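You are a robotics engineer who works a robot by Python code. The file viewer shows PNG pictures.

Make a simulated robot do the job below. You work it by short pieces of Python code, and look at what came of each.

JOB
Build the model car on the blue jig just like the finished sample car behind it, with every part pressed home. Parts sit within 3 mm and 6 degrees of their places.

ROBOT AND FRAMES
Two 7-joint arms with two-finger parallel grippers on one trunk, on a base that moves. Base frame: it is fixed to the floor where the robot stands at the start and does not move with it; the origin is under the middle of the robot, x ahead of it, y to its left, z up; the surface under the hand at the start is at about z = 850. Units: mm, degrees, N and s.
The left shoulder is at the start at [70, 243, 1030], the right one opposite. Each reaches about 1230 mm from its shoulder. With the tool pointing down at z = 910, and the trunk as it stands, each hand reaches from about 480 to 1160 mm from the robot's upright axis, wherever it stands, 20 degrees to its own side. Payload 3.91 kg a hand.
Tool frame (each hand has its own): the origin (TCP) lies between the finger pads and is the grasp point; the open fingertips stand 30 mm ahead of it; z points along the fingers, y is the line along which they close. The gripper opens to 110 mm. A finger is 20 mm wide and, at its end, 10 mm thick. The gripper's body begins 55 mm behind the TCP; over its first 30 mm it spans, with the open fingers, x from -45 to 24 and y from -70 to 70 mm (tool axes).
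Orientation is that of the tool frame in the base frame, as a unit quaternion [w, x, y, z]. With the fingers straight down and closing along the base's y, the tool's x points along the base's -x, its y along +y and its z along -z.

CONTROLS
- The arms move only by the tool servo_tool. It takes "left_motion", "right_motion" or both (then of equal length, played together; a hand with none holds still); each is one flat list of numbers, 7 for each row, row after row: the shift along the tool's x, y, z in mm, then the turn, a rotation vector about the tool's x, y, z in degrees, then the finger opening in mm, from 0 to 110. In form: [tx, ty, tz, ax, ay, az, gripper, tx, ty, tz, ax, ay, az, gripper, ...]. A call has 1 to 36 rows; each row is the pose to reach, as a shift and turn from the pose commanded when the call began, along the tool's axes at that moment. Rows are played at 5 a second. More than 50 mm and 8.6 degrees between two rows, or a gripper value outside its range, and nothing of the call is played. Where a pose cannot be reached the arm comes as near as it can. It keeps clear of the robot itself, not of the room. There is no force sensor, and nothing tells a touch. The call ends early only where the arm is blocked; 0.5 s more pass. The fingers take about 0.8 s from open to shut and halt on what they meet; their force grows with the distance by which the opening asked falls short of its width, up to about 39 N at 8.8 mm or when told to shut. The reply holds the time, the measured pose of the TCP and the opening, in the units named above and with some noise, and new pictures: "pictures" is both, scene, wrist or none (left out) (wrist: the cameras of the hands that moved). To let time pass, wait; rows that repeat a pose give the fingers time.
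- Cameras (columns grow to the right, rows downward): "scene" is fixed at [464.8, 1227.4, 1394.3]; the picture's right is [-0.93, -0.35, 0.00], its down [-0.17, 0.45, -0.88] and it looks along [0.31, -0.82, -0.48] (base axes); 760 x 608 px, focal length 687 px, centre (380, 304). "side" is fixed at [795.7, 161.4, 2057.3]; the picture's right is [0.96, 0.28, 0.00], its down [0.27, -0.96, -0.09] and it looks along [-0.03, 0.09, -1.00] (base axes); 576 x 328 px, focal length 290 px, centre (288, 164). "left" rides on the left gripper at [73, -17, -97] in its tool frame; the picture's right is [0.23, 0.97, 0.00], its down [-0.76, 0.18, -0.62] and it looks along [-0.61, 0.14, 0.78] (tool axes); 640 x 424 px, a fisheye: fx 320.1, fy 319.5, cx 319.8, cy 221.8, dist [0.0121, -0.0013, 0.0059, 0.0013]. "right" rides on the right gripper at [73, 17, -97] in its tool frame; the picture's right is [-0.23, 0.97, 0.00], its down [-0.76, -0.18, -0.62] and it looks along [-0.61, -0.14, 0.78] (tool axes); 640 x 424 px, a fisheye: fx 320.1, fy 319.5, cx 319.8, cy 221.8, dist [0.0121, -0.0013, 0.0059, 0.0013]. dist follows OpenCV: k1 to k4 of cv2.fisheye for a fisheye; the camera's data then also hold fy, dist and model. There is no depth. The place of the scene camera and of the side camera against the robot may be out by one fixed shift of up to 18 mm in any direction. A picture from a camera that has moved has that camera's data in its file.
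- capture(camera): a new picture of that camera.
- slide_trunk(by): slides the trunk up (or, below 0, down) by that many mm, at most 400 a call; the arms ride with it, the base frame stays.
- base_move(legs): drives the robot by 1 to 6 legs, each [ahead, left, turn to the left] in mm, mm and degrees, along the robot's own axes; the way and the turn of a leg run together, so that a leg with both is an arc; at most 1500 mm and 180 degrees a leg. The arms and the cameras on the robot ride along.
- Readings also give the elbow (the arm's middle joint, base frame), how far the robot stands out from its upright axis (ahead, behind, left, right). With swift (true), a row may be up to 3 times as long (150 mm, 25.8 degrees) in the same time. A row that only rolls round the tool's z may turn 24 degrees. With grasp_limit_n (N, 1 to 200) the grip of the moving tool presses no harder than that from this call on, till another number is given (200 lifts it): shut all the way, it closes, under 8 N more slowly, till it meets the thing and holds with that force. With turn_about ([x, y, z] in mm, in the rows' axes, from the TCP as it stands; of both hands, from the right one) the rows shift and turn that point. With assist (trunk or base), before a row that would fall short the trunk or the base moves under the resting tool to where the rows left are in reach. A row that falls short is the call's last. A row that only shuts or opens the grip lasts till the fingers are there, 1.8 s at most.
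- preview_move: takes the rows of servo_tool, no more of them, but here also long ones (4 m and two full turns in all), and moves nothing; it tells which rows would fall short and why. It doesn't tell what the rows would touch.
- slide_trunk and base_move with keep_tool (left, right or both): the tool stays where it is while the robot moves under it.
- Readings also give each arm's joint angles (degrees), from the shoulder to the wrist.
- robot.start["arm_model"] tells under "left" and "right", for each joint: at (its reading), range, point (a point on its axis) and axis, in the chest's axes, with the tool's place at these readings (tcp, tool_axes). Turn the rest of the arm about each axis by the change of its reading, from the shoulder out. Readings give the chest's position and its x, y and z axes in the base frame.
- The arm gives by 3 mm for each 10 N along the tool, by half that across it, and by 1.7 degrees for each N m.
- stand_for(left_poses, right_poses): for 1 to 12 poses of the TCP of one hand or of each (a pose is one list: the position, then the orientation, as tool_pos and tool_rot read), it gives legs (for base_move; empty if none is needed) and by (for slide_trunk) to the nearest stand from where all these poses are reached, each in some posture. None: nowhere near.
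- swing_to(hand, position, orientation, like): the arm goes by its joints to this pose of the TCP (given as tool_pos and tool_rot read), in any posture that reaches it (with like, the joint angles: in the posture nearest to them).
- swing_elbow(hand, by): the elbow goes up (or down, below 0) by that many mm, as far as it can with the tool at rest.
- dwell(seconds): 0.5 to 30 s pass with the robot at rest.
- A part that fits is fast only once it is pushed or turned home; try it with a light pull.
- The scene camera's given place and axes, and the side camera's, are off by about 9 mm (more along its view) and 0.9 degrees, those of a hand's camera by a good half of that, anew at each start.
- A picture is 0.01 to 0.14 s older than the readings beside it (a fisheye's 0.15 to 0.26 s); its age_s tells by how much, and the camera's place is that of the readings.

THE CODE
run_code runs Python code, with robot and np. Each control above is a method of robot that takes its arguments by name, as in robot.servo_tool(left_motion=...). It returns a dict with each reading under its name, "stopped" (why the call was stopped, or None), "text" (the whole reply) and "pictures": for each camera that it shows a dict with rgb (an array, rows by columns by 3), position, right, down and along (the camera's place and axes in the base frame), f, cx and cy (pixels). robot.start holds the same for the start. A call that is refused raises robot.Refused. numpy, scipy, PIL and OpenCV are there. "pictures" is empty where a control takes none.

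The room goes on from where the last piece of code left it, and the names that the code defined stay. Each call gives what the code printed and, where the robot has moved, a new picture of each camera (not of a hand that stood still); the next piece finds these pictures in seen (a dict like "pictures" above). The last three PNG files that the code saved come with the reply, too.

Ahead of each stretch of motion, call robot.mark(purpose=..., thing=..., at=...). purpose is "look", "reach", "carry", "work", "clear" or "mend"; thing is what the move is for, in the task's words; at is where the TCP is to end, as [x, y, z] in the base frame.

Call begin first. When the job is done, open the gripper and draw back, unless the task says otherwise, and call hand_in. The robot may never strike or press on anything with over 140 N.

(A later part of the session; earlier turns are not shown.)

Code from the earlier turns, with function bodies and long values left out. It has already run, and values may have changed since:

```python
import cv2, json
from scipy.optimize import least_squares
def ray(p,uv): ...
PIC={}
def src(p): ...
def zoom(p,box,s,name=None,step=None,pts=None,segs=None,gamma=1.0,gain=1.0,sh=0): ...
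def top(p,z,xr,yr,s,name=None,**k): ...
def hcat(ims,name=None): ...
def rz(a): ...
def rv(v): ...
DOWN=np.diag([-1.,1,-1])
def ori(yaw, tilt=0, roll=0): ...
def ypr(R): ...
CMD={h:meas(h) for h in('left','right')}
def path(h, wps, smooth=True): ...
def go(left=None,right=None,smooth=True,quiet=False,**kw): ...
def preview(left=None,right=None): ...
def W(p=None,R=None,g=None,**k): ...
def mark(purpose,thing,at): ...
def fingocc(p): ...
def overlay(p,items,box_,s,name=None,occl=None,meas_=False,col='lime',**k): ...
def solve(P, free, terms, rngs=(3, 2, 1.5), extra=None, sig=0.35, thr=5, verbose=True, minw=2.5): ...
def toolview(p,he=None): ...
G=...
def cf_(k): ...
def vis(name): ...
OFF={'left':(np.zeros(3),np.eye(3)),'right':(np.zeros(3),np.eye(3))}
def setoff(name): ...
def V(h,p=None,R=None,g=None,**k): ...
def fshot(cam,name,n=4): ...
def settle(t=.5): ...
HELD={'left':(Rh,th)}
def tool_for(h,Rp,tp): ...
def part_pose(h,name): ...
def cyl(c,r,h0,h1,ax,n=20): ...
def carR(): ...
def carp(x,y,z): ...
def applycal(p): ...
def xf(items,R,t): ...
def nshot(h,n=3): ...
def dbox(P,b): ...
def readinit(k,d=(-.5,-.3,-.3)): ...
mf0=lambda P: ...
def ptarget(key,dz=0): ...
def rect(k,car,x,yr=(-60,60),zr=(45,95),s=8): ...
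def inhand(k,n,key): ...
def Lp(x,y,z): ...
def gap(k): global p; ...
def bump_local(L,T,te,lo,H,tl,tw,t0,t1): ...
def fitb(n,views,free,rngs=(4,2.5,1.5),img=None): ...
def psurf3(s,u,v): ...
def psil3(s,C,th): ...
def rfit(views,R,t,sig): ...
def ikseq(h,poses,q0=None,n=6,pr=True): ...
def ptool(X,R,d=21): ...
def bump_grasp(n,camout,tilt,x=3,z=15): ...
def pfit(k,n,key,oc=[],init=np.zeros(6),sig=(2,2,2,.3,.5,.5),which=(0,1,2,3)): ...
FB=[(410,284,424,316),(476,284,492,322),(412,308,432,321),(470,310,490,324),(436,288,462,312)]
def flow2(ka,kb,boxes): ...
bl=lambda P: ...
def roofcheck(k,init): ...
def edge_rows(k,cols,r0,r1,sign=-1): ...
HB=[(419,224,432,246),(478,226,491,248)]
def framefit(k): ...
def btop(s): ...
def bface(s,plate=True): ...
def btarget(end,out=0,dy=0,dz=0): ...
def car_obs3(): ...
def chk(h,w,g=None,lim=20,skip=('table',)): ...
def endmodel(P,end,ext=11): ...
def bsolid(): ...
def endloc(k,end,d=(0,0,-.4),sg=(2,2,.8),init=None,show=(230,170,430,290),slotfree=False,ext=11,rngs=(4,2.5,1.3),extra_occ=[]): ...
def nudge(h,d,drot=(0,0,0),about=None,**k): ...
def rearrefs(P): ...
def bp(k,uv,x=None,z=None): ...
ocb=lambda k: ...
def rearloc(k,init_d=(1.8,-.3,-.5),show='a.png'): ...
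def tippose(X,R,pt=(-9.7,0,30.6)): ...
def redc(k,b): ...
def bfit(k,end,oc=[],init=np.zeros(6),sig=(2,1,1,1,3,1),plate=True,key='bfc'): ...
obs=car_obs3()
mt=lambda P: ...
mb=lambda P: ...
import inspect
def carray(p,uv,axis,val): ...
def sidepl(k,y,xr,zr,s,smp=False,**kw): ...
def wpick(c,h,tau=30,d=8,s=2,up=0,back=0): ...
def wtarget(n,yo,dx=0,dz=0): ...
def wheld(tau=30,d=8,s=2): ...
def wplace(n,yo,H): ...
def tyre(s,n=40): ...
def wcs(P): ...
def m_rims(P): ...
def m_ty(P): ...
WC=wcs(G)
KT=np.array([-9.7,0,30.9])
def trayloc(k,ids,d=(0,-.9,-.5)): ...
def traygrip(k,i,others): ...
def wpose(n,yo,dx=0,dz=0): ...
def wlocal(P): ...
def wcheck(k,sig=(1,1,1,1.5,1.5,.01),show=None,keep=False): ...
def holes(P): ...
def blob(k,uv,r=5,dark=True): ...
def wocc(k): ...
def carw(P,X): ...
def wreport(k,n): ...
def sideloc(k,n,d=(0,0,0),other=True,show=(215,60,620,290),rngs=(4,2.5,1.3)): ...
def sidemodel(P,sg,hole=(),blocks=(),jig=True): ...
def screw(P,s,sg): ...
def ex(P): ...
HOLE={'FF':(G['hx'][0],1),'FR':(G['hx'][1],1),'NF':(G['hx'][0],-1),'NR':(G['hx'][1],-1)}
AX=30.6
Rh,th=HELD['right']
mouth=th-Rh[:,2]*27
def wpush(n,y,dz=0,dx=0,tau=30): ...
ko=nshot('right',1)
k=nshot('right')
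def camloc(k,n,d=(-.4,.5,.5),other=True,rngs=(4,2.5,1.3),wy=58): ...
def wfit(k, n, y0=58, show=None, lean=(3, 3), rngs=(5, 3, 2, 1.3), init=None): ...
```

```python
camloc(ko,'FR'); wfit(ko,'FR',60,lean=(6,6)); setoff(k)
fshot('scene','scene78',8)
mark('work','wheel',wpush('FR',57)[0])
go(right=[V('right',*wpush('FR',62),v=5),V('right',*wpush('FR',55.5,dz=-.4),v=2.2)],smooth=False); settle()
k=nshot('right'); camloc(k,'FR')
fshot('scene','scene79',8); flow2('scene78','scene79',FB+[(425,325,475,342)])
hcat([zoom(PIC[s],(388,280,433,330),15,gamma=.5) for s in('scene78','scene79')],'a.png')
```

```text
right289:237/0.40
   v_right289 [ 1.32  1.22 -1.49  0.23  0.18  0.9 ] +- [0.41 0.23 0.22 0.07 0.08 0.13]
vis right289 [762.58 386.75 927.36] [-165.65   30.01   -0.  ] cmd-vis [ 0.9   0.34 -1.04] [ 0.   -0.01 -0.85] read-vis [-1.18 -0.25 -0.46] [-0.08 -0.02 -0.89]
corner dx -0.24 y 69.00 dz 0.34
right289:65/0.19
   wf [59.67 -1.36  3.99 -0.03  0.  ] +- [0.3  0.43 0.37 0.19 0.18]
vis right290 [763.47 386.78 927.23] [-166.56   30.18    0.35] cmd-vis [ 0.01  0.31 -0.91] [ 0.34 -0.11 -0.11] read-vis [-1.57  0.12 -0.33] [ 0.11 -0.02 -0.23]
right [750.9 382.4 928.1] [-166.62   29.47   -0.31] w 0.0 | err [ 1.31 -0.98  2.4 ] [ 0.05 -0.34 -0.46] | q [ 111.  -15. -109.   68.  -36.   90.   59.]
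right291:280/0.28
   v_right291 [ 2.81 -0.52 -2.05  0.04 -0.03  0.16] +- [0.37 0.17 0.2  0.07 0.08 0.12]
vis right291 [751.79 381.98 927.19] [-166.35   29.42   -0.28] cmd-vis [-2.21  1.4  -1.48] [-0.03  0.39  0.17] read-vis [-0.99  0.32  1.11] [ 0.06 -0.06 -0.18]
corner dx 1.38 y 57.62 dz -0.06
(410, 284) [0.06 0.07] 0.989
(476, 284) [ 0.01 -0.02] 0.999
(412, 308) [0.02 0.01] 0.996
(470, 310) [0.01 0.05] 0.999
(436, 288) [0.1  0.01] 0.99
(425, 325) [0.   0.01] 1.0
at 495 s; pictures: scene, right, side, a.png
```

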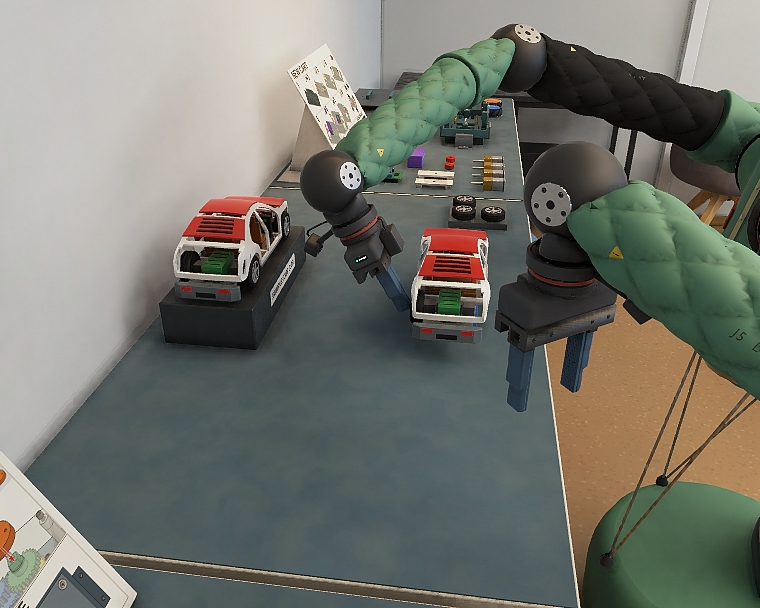

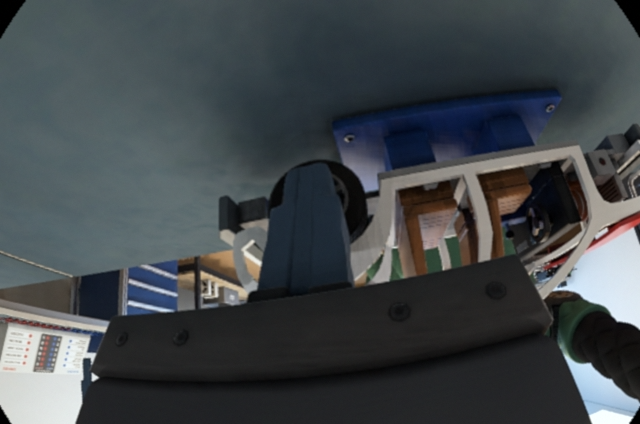

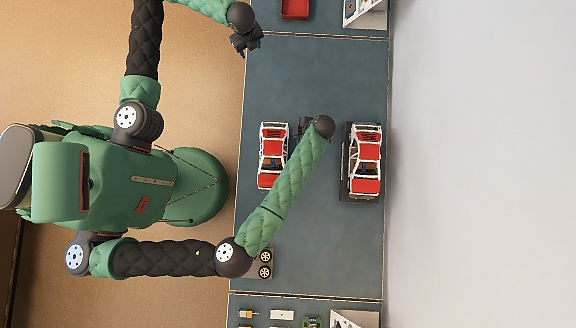

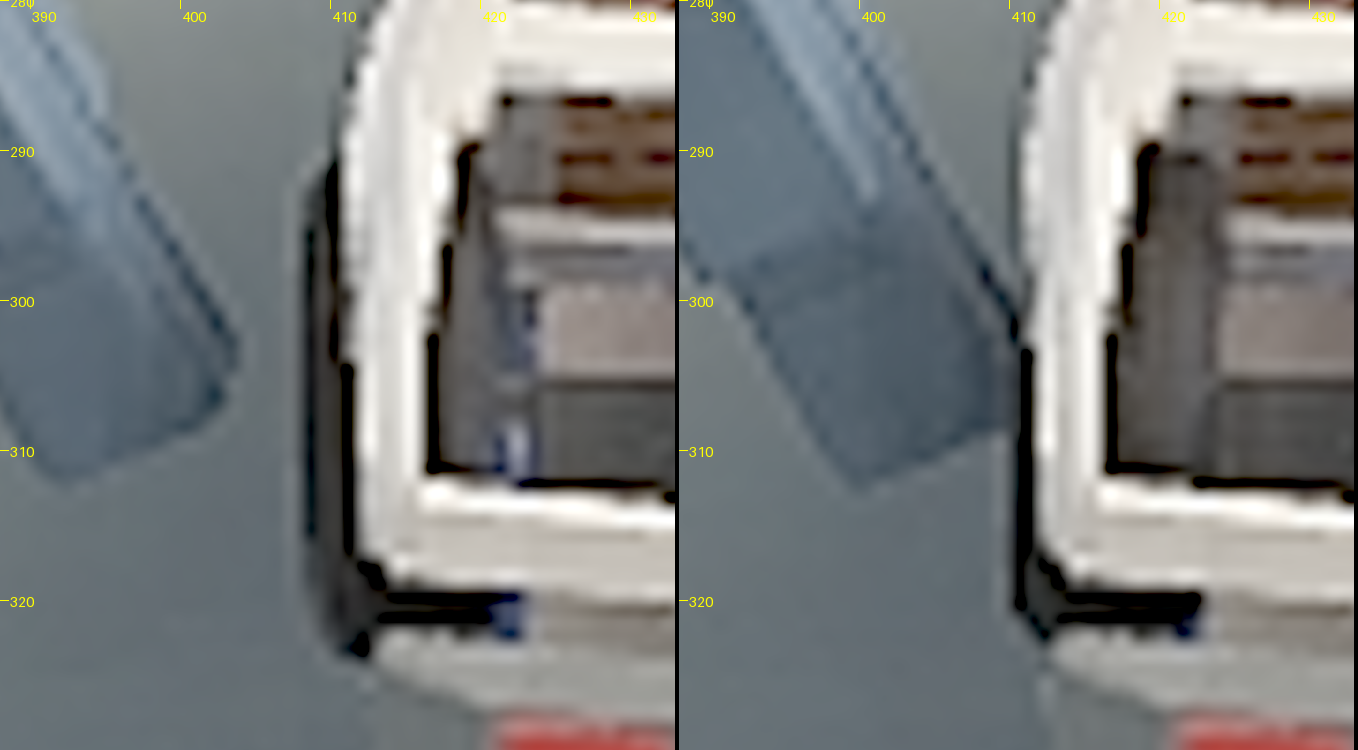

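```python
go(right=[nudge('right',[0,-5,-1.5],v=1.8)],smooth=False); settle()
k=nshot('right'); camloc(k,'FR')
fshot('scene','scene80',8); flow2('scene78','scene80',FB+[(425,325,475,342)])
hcat([zoom(PIC[s],(388,280,433,330),15,gamma=.5) for s in('scene79','scene80')],'a.png')
```

```text
right [751.4 381.5 928.1] [-166.63   28.87   -0.36] w 0.0 | err [ 6.67 -0.69  3.9 ] [ 0.23 -0.91 -0.49] | q [ 111.  -14. -109.   69.  -36.   90.   60.]
right292:285/0.28
   v_right292 [ 3.85 -0.42 -2.58  0.04 -0.02  0.13] +- [0.36 0.18 0.2  0.07 0.08 0.12]
vis right292 [751.5  381.03 926.42] [-166.59   28.79   -0.36] cmd-vis [-6.77  1.16 -2.22] [-0.25  0.99  0.45] read-vis [-0.2   0.37  1.68] [-0.01 -0.03 -0.04]
corner dx 2.09 y 57.36 dz -1.09
(410, 284) [0.09 0.09] 0.989
(476, 284) [0.03 0.02] 0.999
(412, 308) [0.03 0.01] 0.996
(470, 310) [0.05 0.  ] 0.997
(436, 288) [0.15 0.02] 0.982
(425, 325) [0.04 0.03] 0.999
at 496 s; pictures: scene, side, a.png
```

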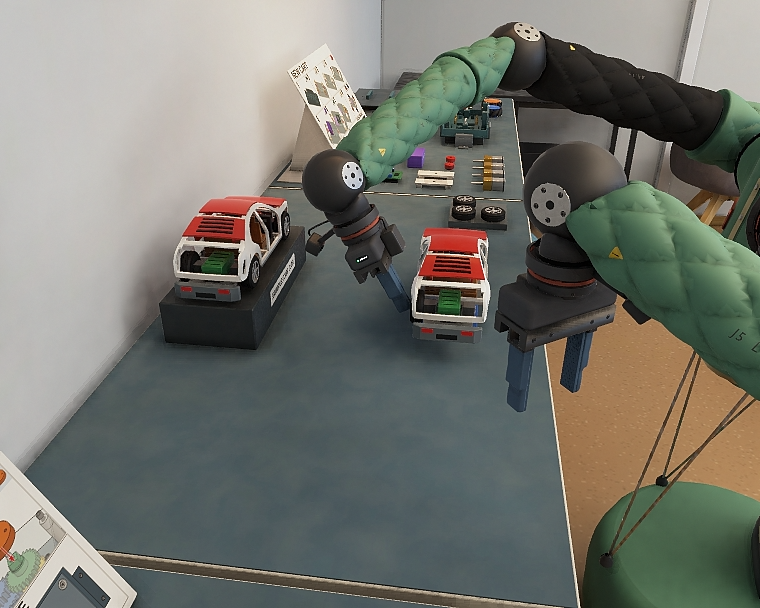

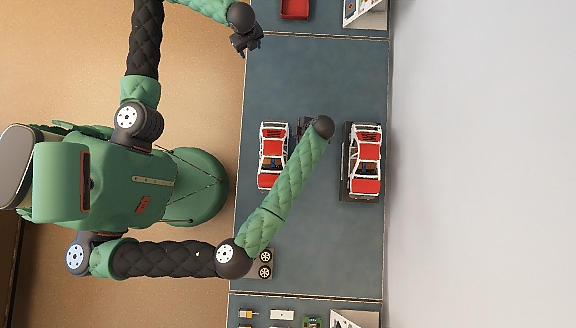

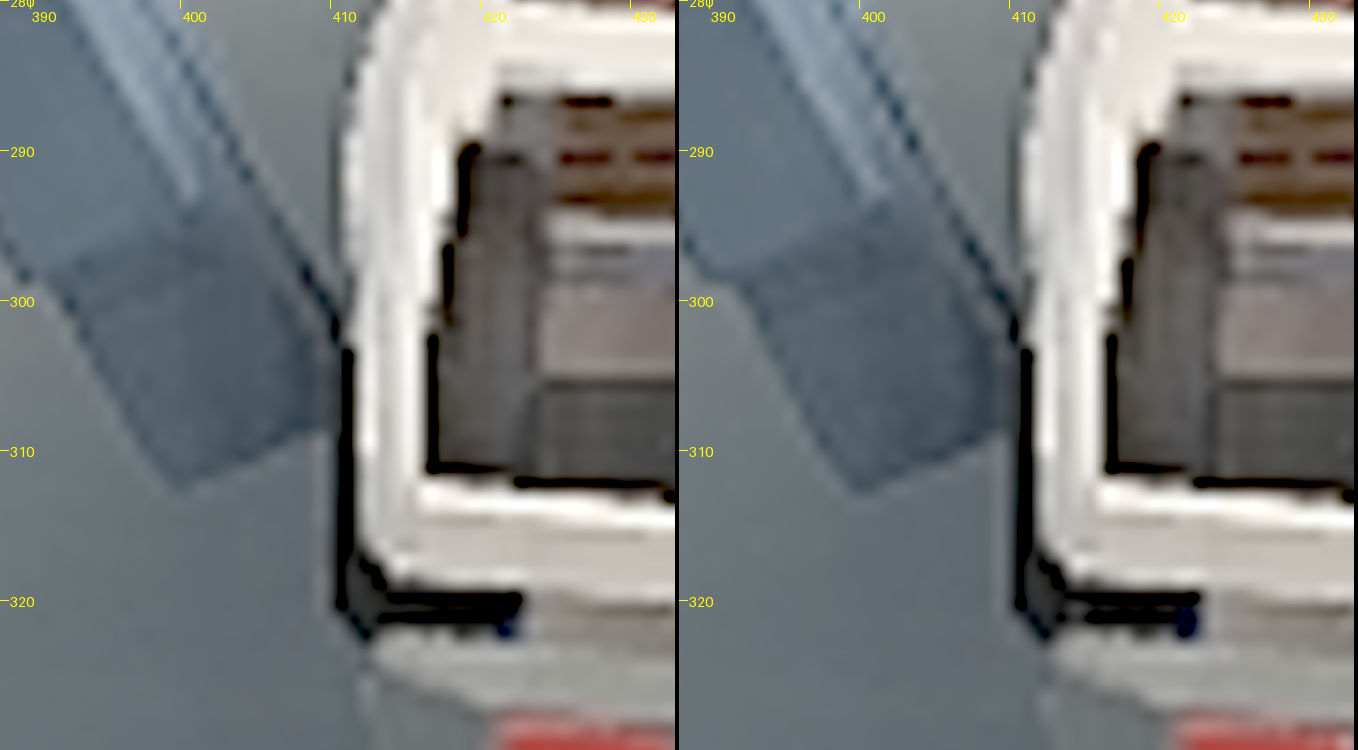

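```python
OFF['right']=(np.array([.8,.8,-.7]),rz(-.3))
mark('clear','wheel',wpush('FR',80,dz=10)[0])
go(right=[nudge('right',[0,8,1.9],v=4),V('right',*wpush('FR',66),v=9),V('right',*wpush('FR',80,dz=8),g=58,v=5)],smooth=False); settle(.8)
k=nshot('right'); print(k); camloc(k,'FR'); wfit(k,'FR',57,lean=(4,4),show=(230,130,420,290))
fshot('scene','scene81',8); flow2('scene78','scene81',FB+[(425,325,475,342)])
hcat([zoom(PIC[s],(388,280,433,330),15,gamma=.5) for s in('scene80','scene81')],'b.png')
```

```text
right [772.7 389.4 936.6] [-166.57   30.34    0.05] w 58.4 | err [-1.46 -0.32  2.27] [-0.12  0.32 -0.05] | q [ 110.  -16. -109.   62.  -36.   94.   57.]
right293
right293:242/0.34
   v_right293 [ 1.4   2.3  -1.27  0.04 -0.    0.21] +- [0.45 0.26 0.24 0.07 0.08 0.13]
vis right293 [773.55 389.75 935.82] [-166.38   30.23    0.05] cmd-vis [ 0.62 -0.03 -1.5 ] [ 0.09 -0.22 -0.15] read-vis [-1.05 -0.25  0.78] [ 0.1   0.01 -0.22]
corner dx -0.81 y 80.29 dz 8.89
right293:50/0.15
   wf [55.36 -0.37  0.34 -0.01  0.05] +- [0.41 0.55 0.47 0.19 0.18]
(410, 284) [0.02 0.04] 0.991
(476, 284) [-0.    0.02] 0.999
(412, 308) [0.05 0.02] 0.996
(470, 310) [0.01 0.01] 0.999
(436, 288) [ 0.04 -0.02] 0.995
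(425, 325) [-0.    0.01] 1.0
at 499 s; pictures: scene, right, side, a.png, b.png
```

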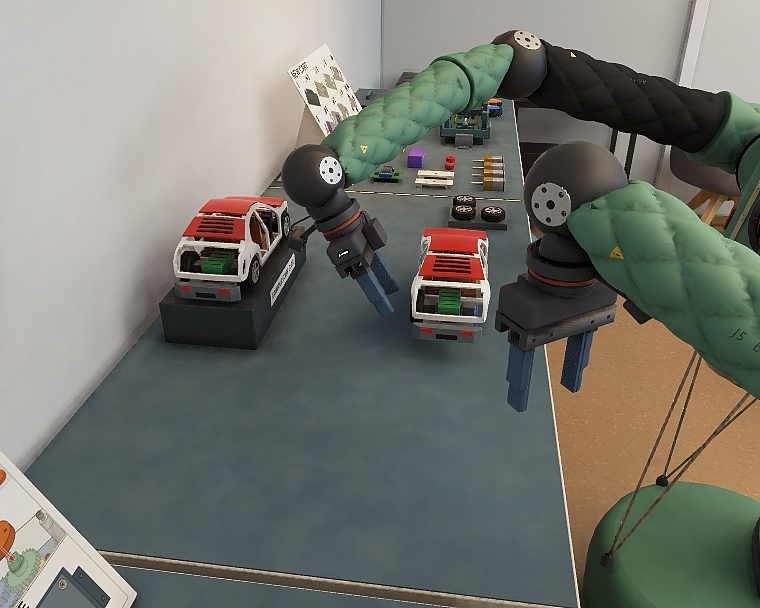

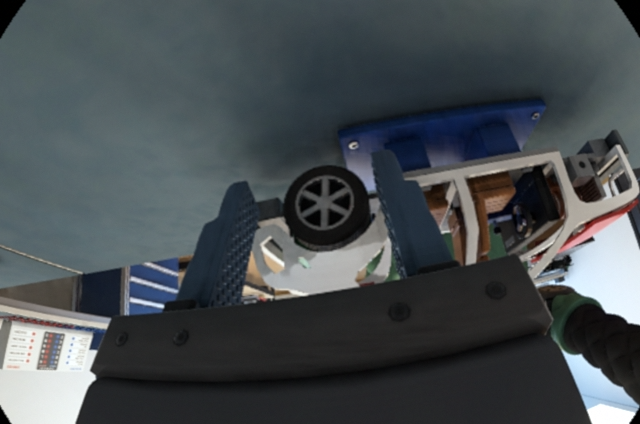

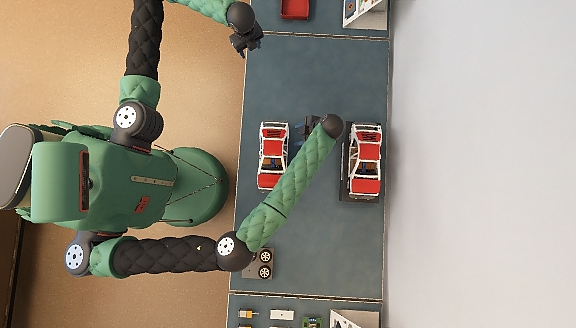

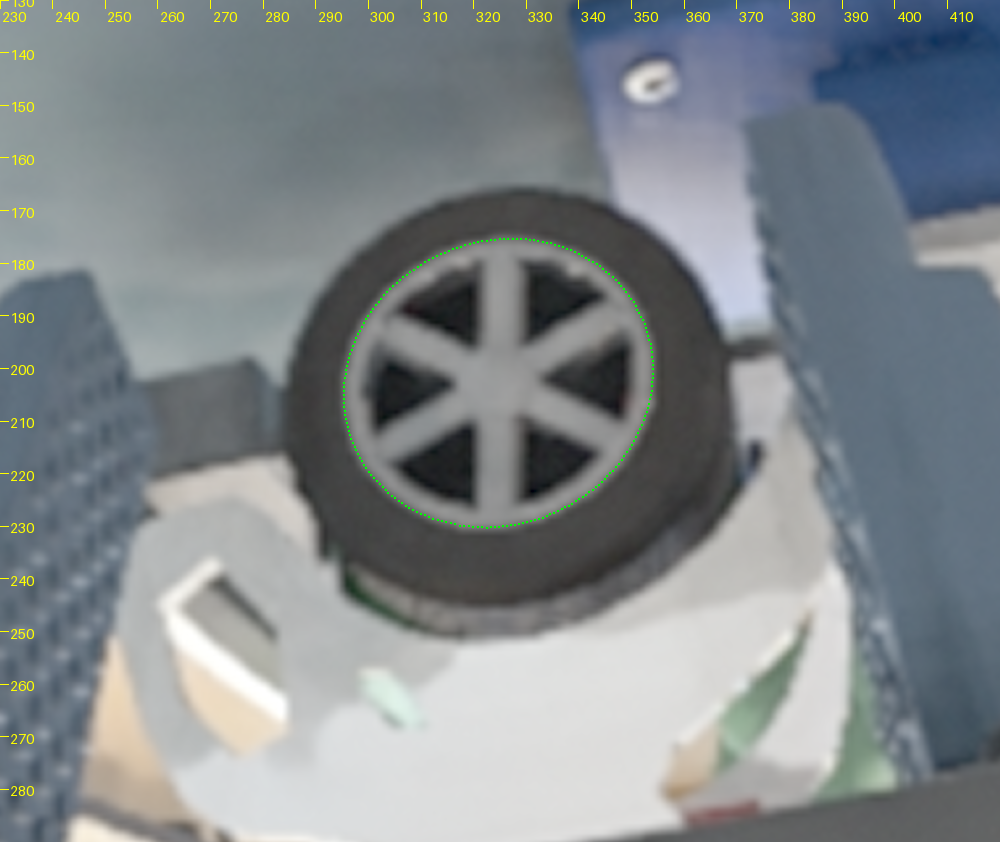

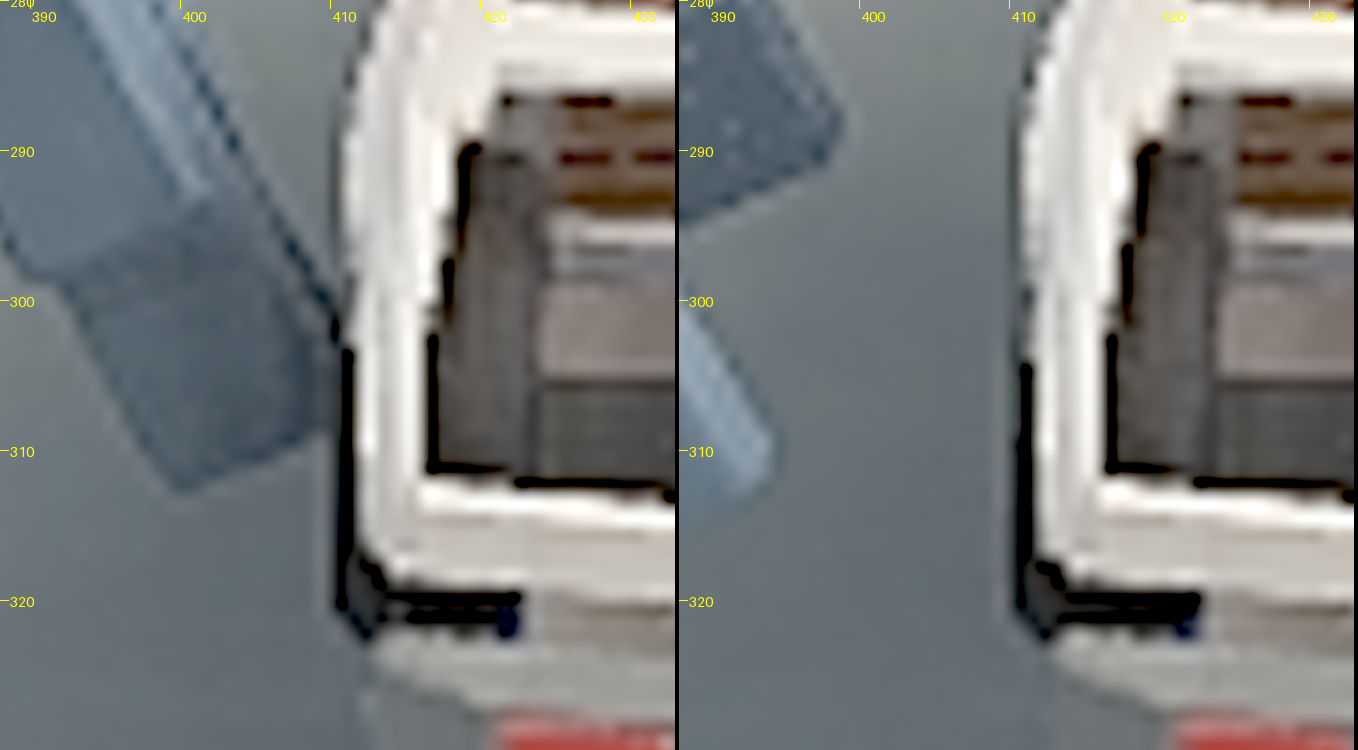

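```python
hcat([zoom(PIC['scene81'],(400,140,530,235),6.5,gamma=.7),top(PIC['side'] if 'side' in PIC else PIC['right279'],849,(640,900),(-420,-60),1.7) if False else zoom(PIC['right279'],(480,120,640,424),2.03,gamma=.7)],'a.png')
```

```text
at 499 s; pictures: a.png
```

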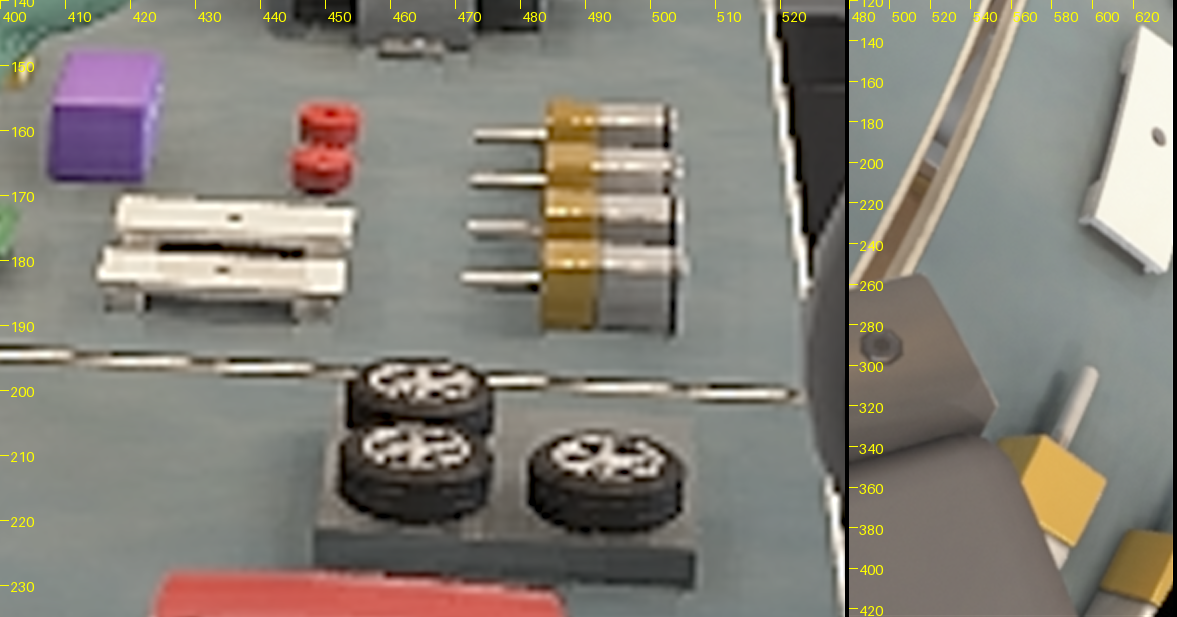

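```python
p0,R0=CMD['right']
OFF['right']=(np.array([.5,1.5,-3.2]),rv(np.array([.15,-.1,-.2])))
pP,RP=wpick(WC[3],58.25,up=18)
wr=[W(p0+[22,-10,45],v=30),W((822,200,1010),ori(-160,10)),W((808,20,990),ori(-138,-38)),V('right',pP+[4,18,30],ori(236,-58)),V('right',pP,RP,v=18,w=5)]
print(len(path('right',wr))); chk('right',wr,lim=25); preview(right=wr)
mark('reach','wheel',pP)
go(right=wr); settle()
k=nshot('right'); print(k); trayloc(k,[3,1,2])
overlay(PIC[k],[m_rims(G)[i] for i in(1,2,3)],(140,100,500,320),1200,'a.png',gamma=.7)
```

```text
20
right [ 767. -118.  919.] [(16.5, 'fing', 'tray')]
right [ 767. -122.  911.] [(9.4, 'fing', 'tray'), (21.9, 'body', 'tray')]
right every row is in reach
right [ 764.9 -123.4  913.6] [-121.8   -60.24    0.16] w 58.4 | err [-1.62 -1.3   2.16] [ 0.02 -0.09  0.01] | q [ 117.   61. -124.  134. -122.   17.   38.]
right294
right294:88/0.23
   v_right294 [ 2.33  1.47  0.96  0.01 -0.    0.14] +- [0.09 0.16 0.33 0.06 0.06 0.12]
vis right294 [ 765.71 -122.47  913.65] [-121.87  -60.31    0.08] cmd-vis [ 0.81  0.37 -2.2 ] [-0.1   0.1  -0.01] read-vis [-0.71 -0.43 -0.05] [-0.08  0.   -0.  ]
corner: s 2.93 lat 0.78 d -9.12
at 504 s; pictures: scene, right, side, a.png
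```

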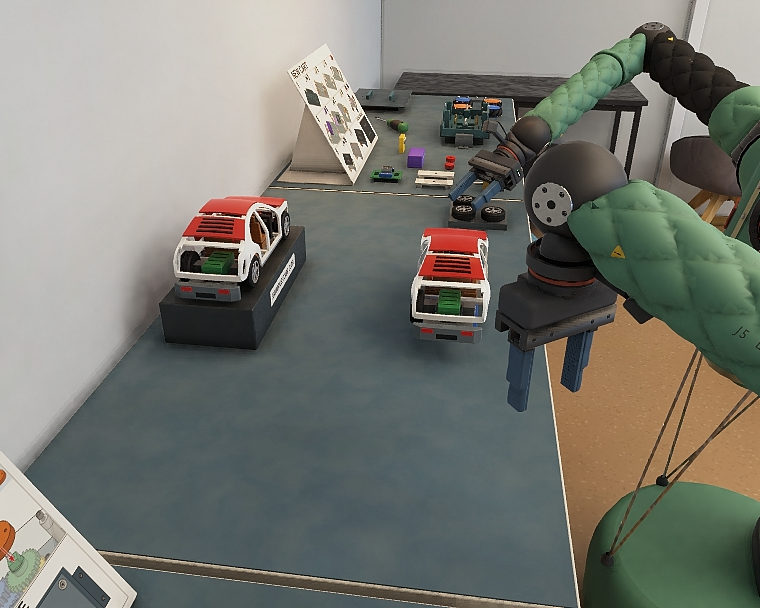

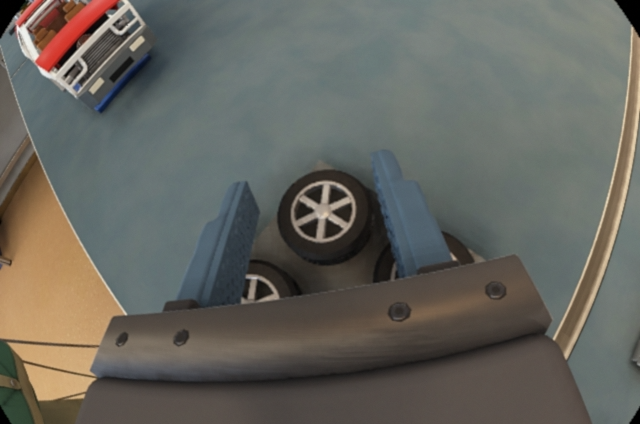

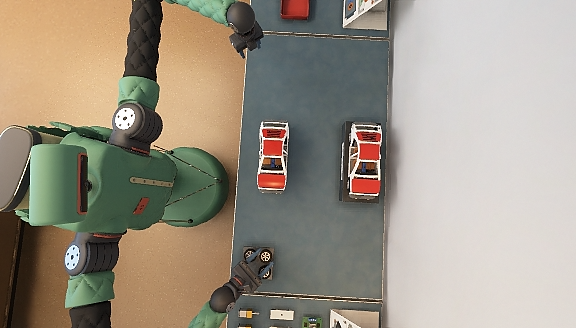

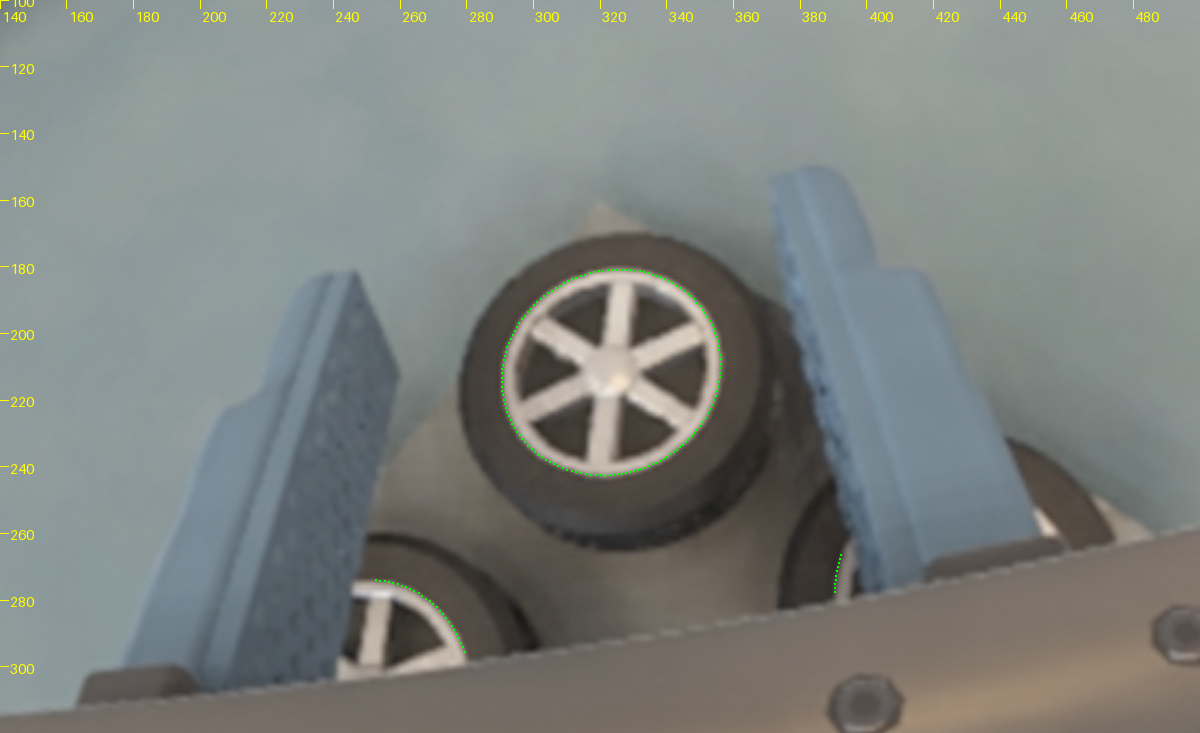

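```python
KT=np.array([-9.7,-.5,30.9])
pG,RG=wpick(WC[3],58.25,d=7.9,s=1.3)
mark('reach','wheel',pG)
go(right=[V('right',pG,RG,v=7)]); settle()
k=nshot('right'); print(k); trayloc(k,[3,1,2],d=(-.4,0,-.3))
```

```text
right [ 766.5 -126.7  895.4] [-122.49  -59.87   -0.61] w 58.4 | err [-0.39 -2.61  0.86] [ 0.15  0.23 -0.19] | q [ 116.   61. -125.  133. -123.   16.   39.]
right295
right295:43/0.88
   v_right295 [1.18 0.45 1.45 0.   0.   0.13] +- [0.13 0.29 0.62 0.06 0.06 0.12]
vis right295 [ 766.61 -126.86  895.75] [-122.37  -59.83   -0.55] cmd-vis [ 0.28  2.77 -1.21] [-0.1  -0.23  0.13] read-vis [-0.01  0.36 -0.75] [ 0.06  0.01 -0.06]
corner: s -0.52 lat -1.66 d 8.96
at 505 s; pictures: scene, right, side
```

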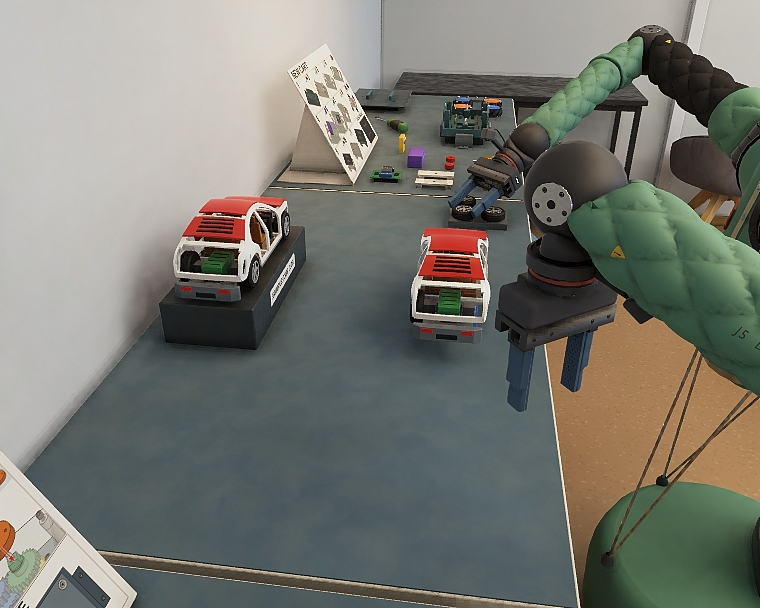

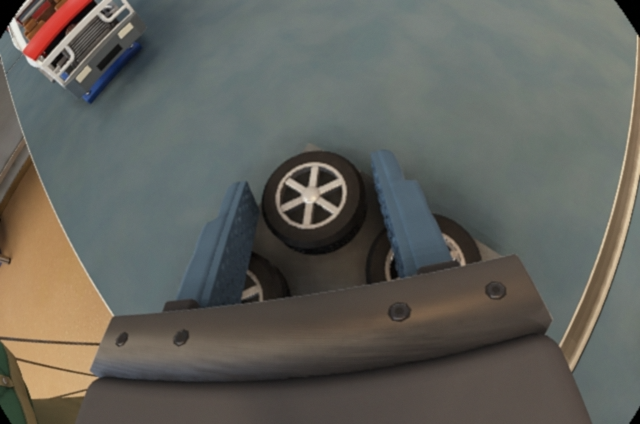

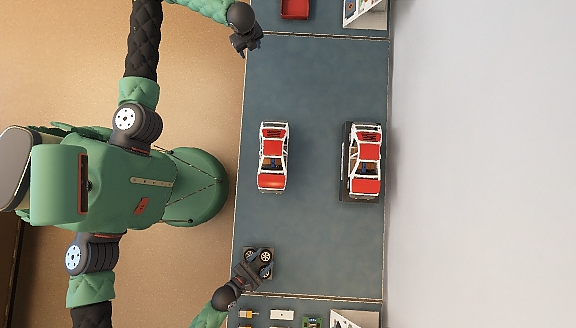

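```python
def rimpts(k,c0,r0=(22,46)):
    a=src(PIC[k]).mean(2).astype(np.float32); out=[]; c=np.array(c0,float)
    for it in range(2):
        out=[]
        for th in np.radians(np.arange(0,360,5)):
            rr=np.arange(r0[0],r0[1],.2); u=np.array([np.cos(th),np.sin(th)]); q=(c+rr[:,None]*u-.5).astype(np.float32)
            v=cv2.remap(a,q[None,:,0],q[None,:,1],cv2.INTER_CUBIC)[0]; g=-(v[6:]-v[:-6]); 
            idx=[i for i in range(1,len(g)-1) if g[i]>=g[i-1] and g[i]>g[i+1] and g[i]>.55*g.max()]
            if idx:
                i=idx[0] if False else max(idx,key=lambda i:g[i]); d=(g[i-1]-g[i+1])/(2*(g[i-1]-2*g[i]+g[i+1])-1e-9); out.append(c+u*(rr[i+3]+d*.2))
        out=np.array(out); e=cv2.fitEllipse(out.astype(np.float32)); c=np.array(e[0])
    return out
def rimpose(k,c0,axis_t,r0=(22,46),free=False):
    # centre of the rim in the tool frame, for a given axis (tool frame)
    q=toolview(PIC[k]); pts=rimpts(k,c0,r0); D=ray(q,pts); o=q['position']; n0=np.array(axis_t,float); n0/=np.linalg.norm(n0)
    def f(x):
        n=rv(np.r_[x[3:],0] if False else np.cross(n0,[0,1,0])*x[3]+np.array([0,1,0])*x[4])@n0; s=((x[:3]-o)@n)/(D@n); X=o+D*s[:,None]; return np.r_[(np.linalg.norm(X-x[:3],axis=1)-G['whl'][5])/.15,x[3:]/(2 if free else .01)]
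    s=least_squares(f,np.r_[o+ray(q,pts.mean(0))[0]*150,0,0],loss='soft_l1'); print('rim rms %.2f'%(np.median(abs(s.fun[:-2]))*1.48*.15),'centre',s.x[:3],'lean',s.x[3:]); return s.x[:3]
def pickloc(k,c0=(312,196)):
    R=PIC[k]['tR']; n=R.T@[0,0,1.]; c=rimpose(k,c0,n); Rw=R.T@rz(ypr(R)[0]+180); e=Rw.T@(KT-c); print('corner: s %.2f lat %.2f d %.2f'%(e[0],e[1],-e[2])); return Rw,c,e
for q in('right280','right281','right295'): pickloc(q)
```

```text
rim rms 0.09 centre [-3.7   0.38 25.25] lean [-0.  0.]
corner: s 1.92 lat 0.82 d 8.02
rim rms 0.10 centre [-3.54 -0.59 25.4 ] lean [-0. -0.]
corner: s 1.67 lat -0.13 d 8.09
rim rms 0.08 centre [-3.71 -1.75 26.79] lean [-0.  0.]
corner: s 0.56 lat -1.21 d 7.25
at 505 s; pictures: none, as the robot has not moved
```

```python
RR=17.145
_src=inspect.getsource(rimpose).replace("G['whl'][5]","RR"); exec(_src)
p0,R0=CMD['right']; v=rz(58.25)[:,1]
go(right=[W(p0+v*.9,n=1),W(g=0,n=1)],smooth=False,grasp_limit_n=30); settle()
k=nshot('right'); print(k); kg=k
Rw,c,e=pickloc(k); HELD['right']=(Rw,c); print(Rw[:,2])
rimpose(k,(312,196),Rw[:,2],free=True)
```

```text
right [ 765.7 -125.3  894.8] [-122.01  -59.92    0.02] w 49.7 | err [-0.43 -1.68  0.26] [ 0.02 -0.07 -0.26] | q [ 115.   61. -124.  134. -124.   17.   40.]
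right296
rim rms 0.10 centre [-2.75 -0.51 26.55] lean [-0.  0.]
corner: s 0.28 lat -0.02 d 8.19
[ 0.87  0.   -0.5 ]
rim rms 0.09 centre [-2.73 -0.52 26.51] lean [-0.28  0.04]
at 507 s; pictures: scene, right, side
```

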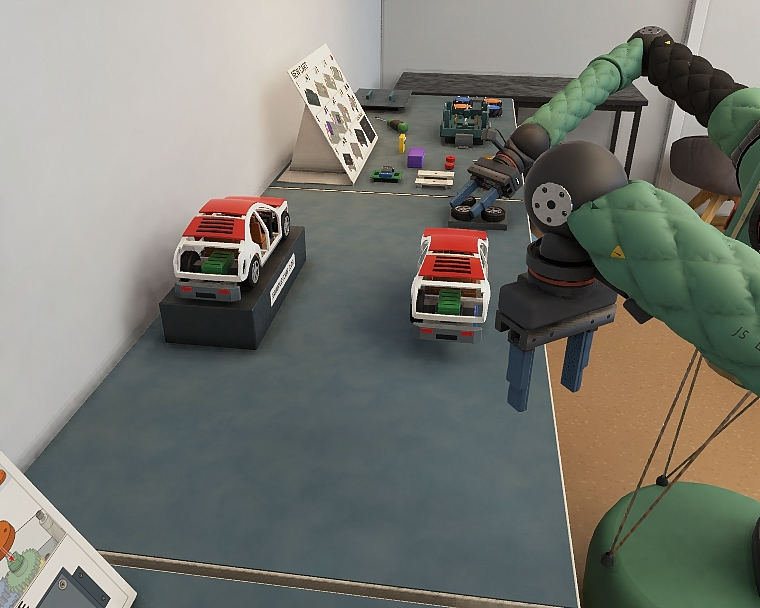

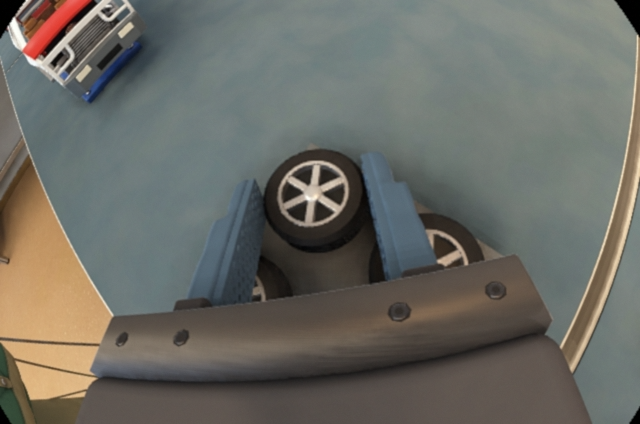

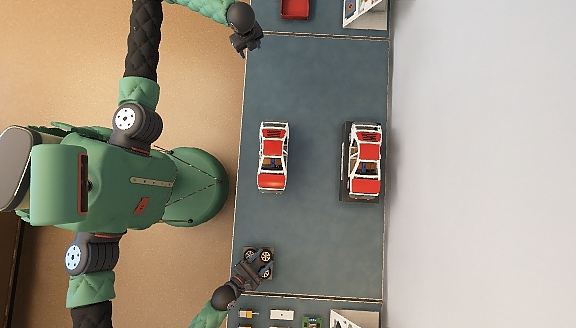

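```python
def wpose2(n,gap,dx=0,dz=0,yaw=0):
    x,sg=HOLE[n]; Rp=rz(yaw)@wtarget(n,0)[0]; return tool_for('right',Rp,carp(x+dx,sg*(37.74+gap),4.9+dz)+AX*Rp[:,2])
def wreport(k,n):
    Rp,tp=part_pose('right',k); x,sg=HOLE[n]; tip=(tp-AX*Rp[:,2]-G['car'][:3])@carR(); c=(tp-G['car'][:3])@carR(); ax_=Rp[:,2]@carR()
    print('face y %.2f | tip gap %.2f dx %.2f dz %.2f | axis lean x %.2f z %.2f deg'%(sg*c[1],sg*tip[1]-37.74,tip[0]-x,tip[2]-4.9,np.degrees(ax_[0]),np.degrees(ax_[2])))
    return np.array([tip[0]-x,sg*tip[1]-37.74,tip[2]-4.9])
p0,R0=CMD['right']
OFF['right']=(np.array([1.2,1.0,-.9]),rz(-.3))
yw=-4
wr=[W(p0+[0,0,22],v=8),W(p0+[3,15,60],v=30),V('right',(822,40,995),ori(-150,-10)),V('right',*wpose2('FF',30,8,50,yw),v=30),V('right',*wpose2('FF',24,0,22,yw),v=22),V('right',*wpose2('FF',16,0,4,yw),v=14),V('right',*wpose2('FF',10,0,0,yw),v=7),V('right',*wpose2('FF',3.5,0,0,yw),v=5)]
print(len(path('right',wr))); chk('right',wr,51,lim=28); preview(right=wr)
```

```text
24
right [ 766. -124.  898.] [(-6.1, 'fing', 'tray'), (7.0, 'body', 'tray'), (27.3, 'wrist', 'tray')]
right [ 766. -124.  906.] [(1.6, 'fing', 'tray'), (14.7, 'body', 'tray')]
right [ 766. -123.  914.] [(9.8, 'fing', 'tray'), (22.9, 'body', 'tray')]
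right [828. 142. 983.] [(21.3, 'fing', 'c_low')]
right [829. 169. 980.] [(27.5, 'fing', 'c_low')]
right [827. 206. 961.] [(27.3, 'fing', 'c_low')]
right [821. 208. 944.] [(22.4, 'fing', 'c_low')]
right [816. 207. 932.] [(16.9, 'fing', 'c_low'), (25.2, 'fing', 'c_deck')]
right [810. 206. 927.] [(11.3, 'fing', 'c_low'), (19.6, 'fing', 'c_deck'), (25.6, 'fing', 'c_l1')]
right [806. 205. 926.] [(6.3, 'fing', 'c_low'), (14.6, 'fing', 'c_deck'), (21.2, 'fing', 'c_l1'), (27.2, 'fing', 'c_ch')]
right [803. 204. 926.] [(3.9, 'fing', 'c_low'), (12.2, 'fing', 'c_deck'), (19.1, 'fing', 'c_l1'), (24.8, 'fing', 'c_ch')]
right every row is in reach
at 507 s; pictures: scene, side
```

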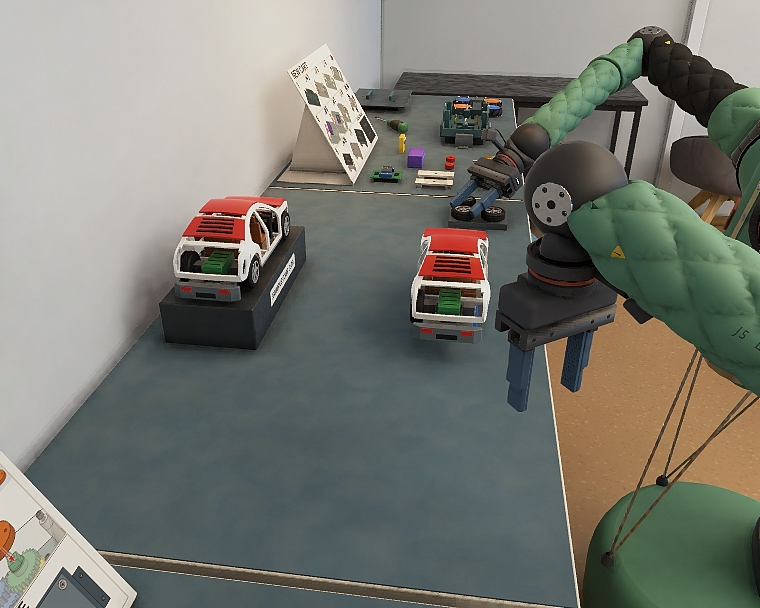

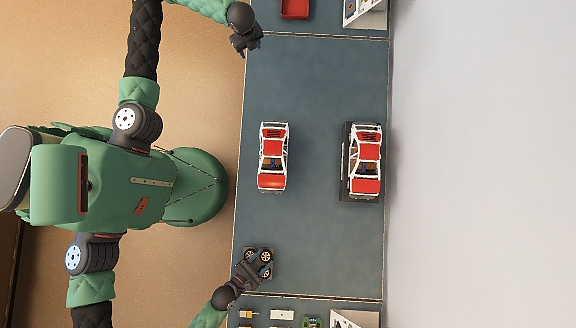

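```python
WP=np.vstack([tyre(G['ty'],16),[[0,0,-24],[0,0,-AX]]])
def wchk(w,lim=15):
    for r in path('right',w):
        P=(WP@HELD['right'][0].T+HELD['right'][1])@r[1].T+r[0]-OFF['right'][0]
        o=sorted((round(float(dbox(P,b).min()),1),m) for m,b in obs.items()); o=[x for x in o if x[0]<lim]
        if o: print(r[0].round(),'tip(car)',((P[-1]-G['car'][:3])@carR()).round(),o[:3])
wr[2]=V('right',(845,45,1000),ori(-152,-8)); wr[3]=V('right',*wpose2('FF',34,8,54,yw),v=30)
wchk(wr); chk('right',wr[:4],51,lim=25)
```

```text
[ 766. -124.  898.] tip(car) [387. -12. -47.] [(-14.9, 'tray'), (4.0, 'table')]
[ 766. -124.  906.] tip(car) [387. -12. -40.] [(-13.6, 'tray'), (11.8, 'table')]
[ 766. -123.  915.] tip(car) [387. -12. -31.] [(-11.8, 'tray')]
[ 768. -116.  935.] tip(car) [380.  -9. -11.] [(8.7, 'tray')]
[828. 207. 961.] tip(car) [92. 66. 40.] [(9.4, 'c_low')]
[821. 208. 944.] tip(car) [89. 60. 23.] [(3.5, 'c_low')]
[816. 207. 932.] tip(car) [89. 54. 11.] [(-2.1, 'c_low')]
[811. 206. 927.] tip(car) [89. 49.  6.] [(-7.7, 'c_low'), (12.0, 'c_deck'), (14.0, 'c_ch')]
[806. 205. 926.] tip(car) [89. 44.  5.] [(-8.9, 'c_low'), (7.9, 'c_deck'), (9.1, 'c_ch')]
[803. 204. 926.] tip(car) [89. 41.  5.] [(-8.9, 'c_low'), (6.4, 'c_deck'), (7.2, 'c_ch')]
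right [ 766. -124.  898.] [(-6.2, 'fing', 'tray'), (6.9, 'body', 'tray')]
right [ 766. -124.  906.] [(1.4, 'fing', 'tray'), (14.5, 'body', 'tray')]
right [ 766. -123.  914.] [(9.4, 'fing', 'tray'), (22.5, 'body', 'tray')]
at 507 s; pictures: none, as the robot has not moved
```

```python
mark('carry','wheel',wpose2('FF',3.5,0,0,yw)[0])
go(right=wr); settle()
k=nshot('right'); print(k); pickloc; c=rimpose(k,(312,196),HELD['right'][0][:,2],free=True)
def wocc(k): 
    o=fingocc(PIC[k])+xf([cyl((0,0),24,-12,-2,2,24)],*part_pose('right',k))
    for n in ON: o+=xf([cyl((0,0),26,-16,0,2,24)],*wtarget(n,55.4))
    return o
ON=['FR']
e=sideloc(k,'FF',d=(-.4,.5,.5),other=False,show=(20,100,420,300))
fshot('scene','scene82',8)
```

```text
right [802.  202.9 925.7] [-170.4    29.78    0.06] w 49.7 | err [-1.25 -1.12 -0.2 ] [ 0.04 -0.27  0.12] | q [ 116.    2. -116.   83.  -34.   86.   55.]
right297
rim rms 0.10 centre [-2.72 -0.46 26.69] lean [ 0.08 -0.21]
right297:152/0.43
   v_right297 [ 4.92  0.91 -2.46  0.01 -0.04  0.12] +- [0.57 0.3  0.34 0.09 0.09 0.14]
vis right297 [803.82 204.1  926.57] [-170.4    29.87    0.14] cmd-vis [-0.56 -0.07 -0.67] [ 0.05  0.19 -0.16] read-vis [-1.92 -1.   -0.87] [ 0.09 -0.08 -0.04]
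face y 73.80 | tip gap 5.54 dx -0.70 dz -0.38 | axis lean x 4.14 z 0.18 deg
at 512 s; pictures: scene, right, side, a.png
```

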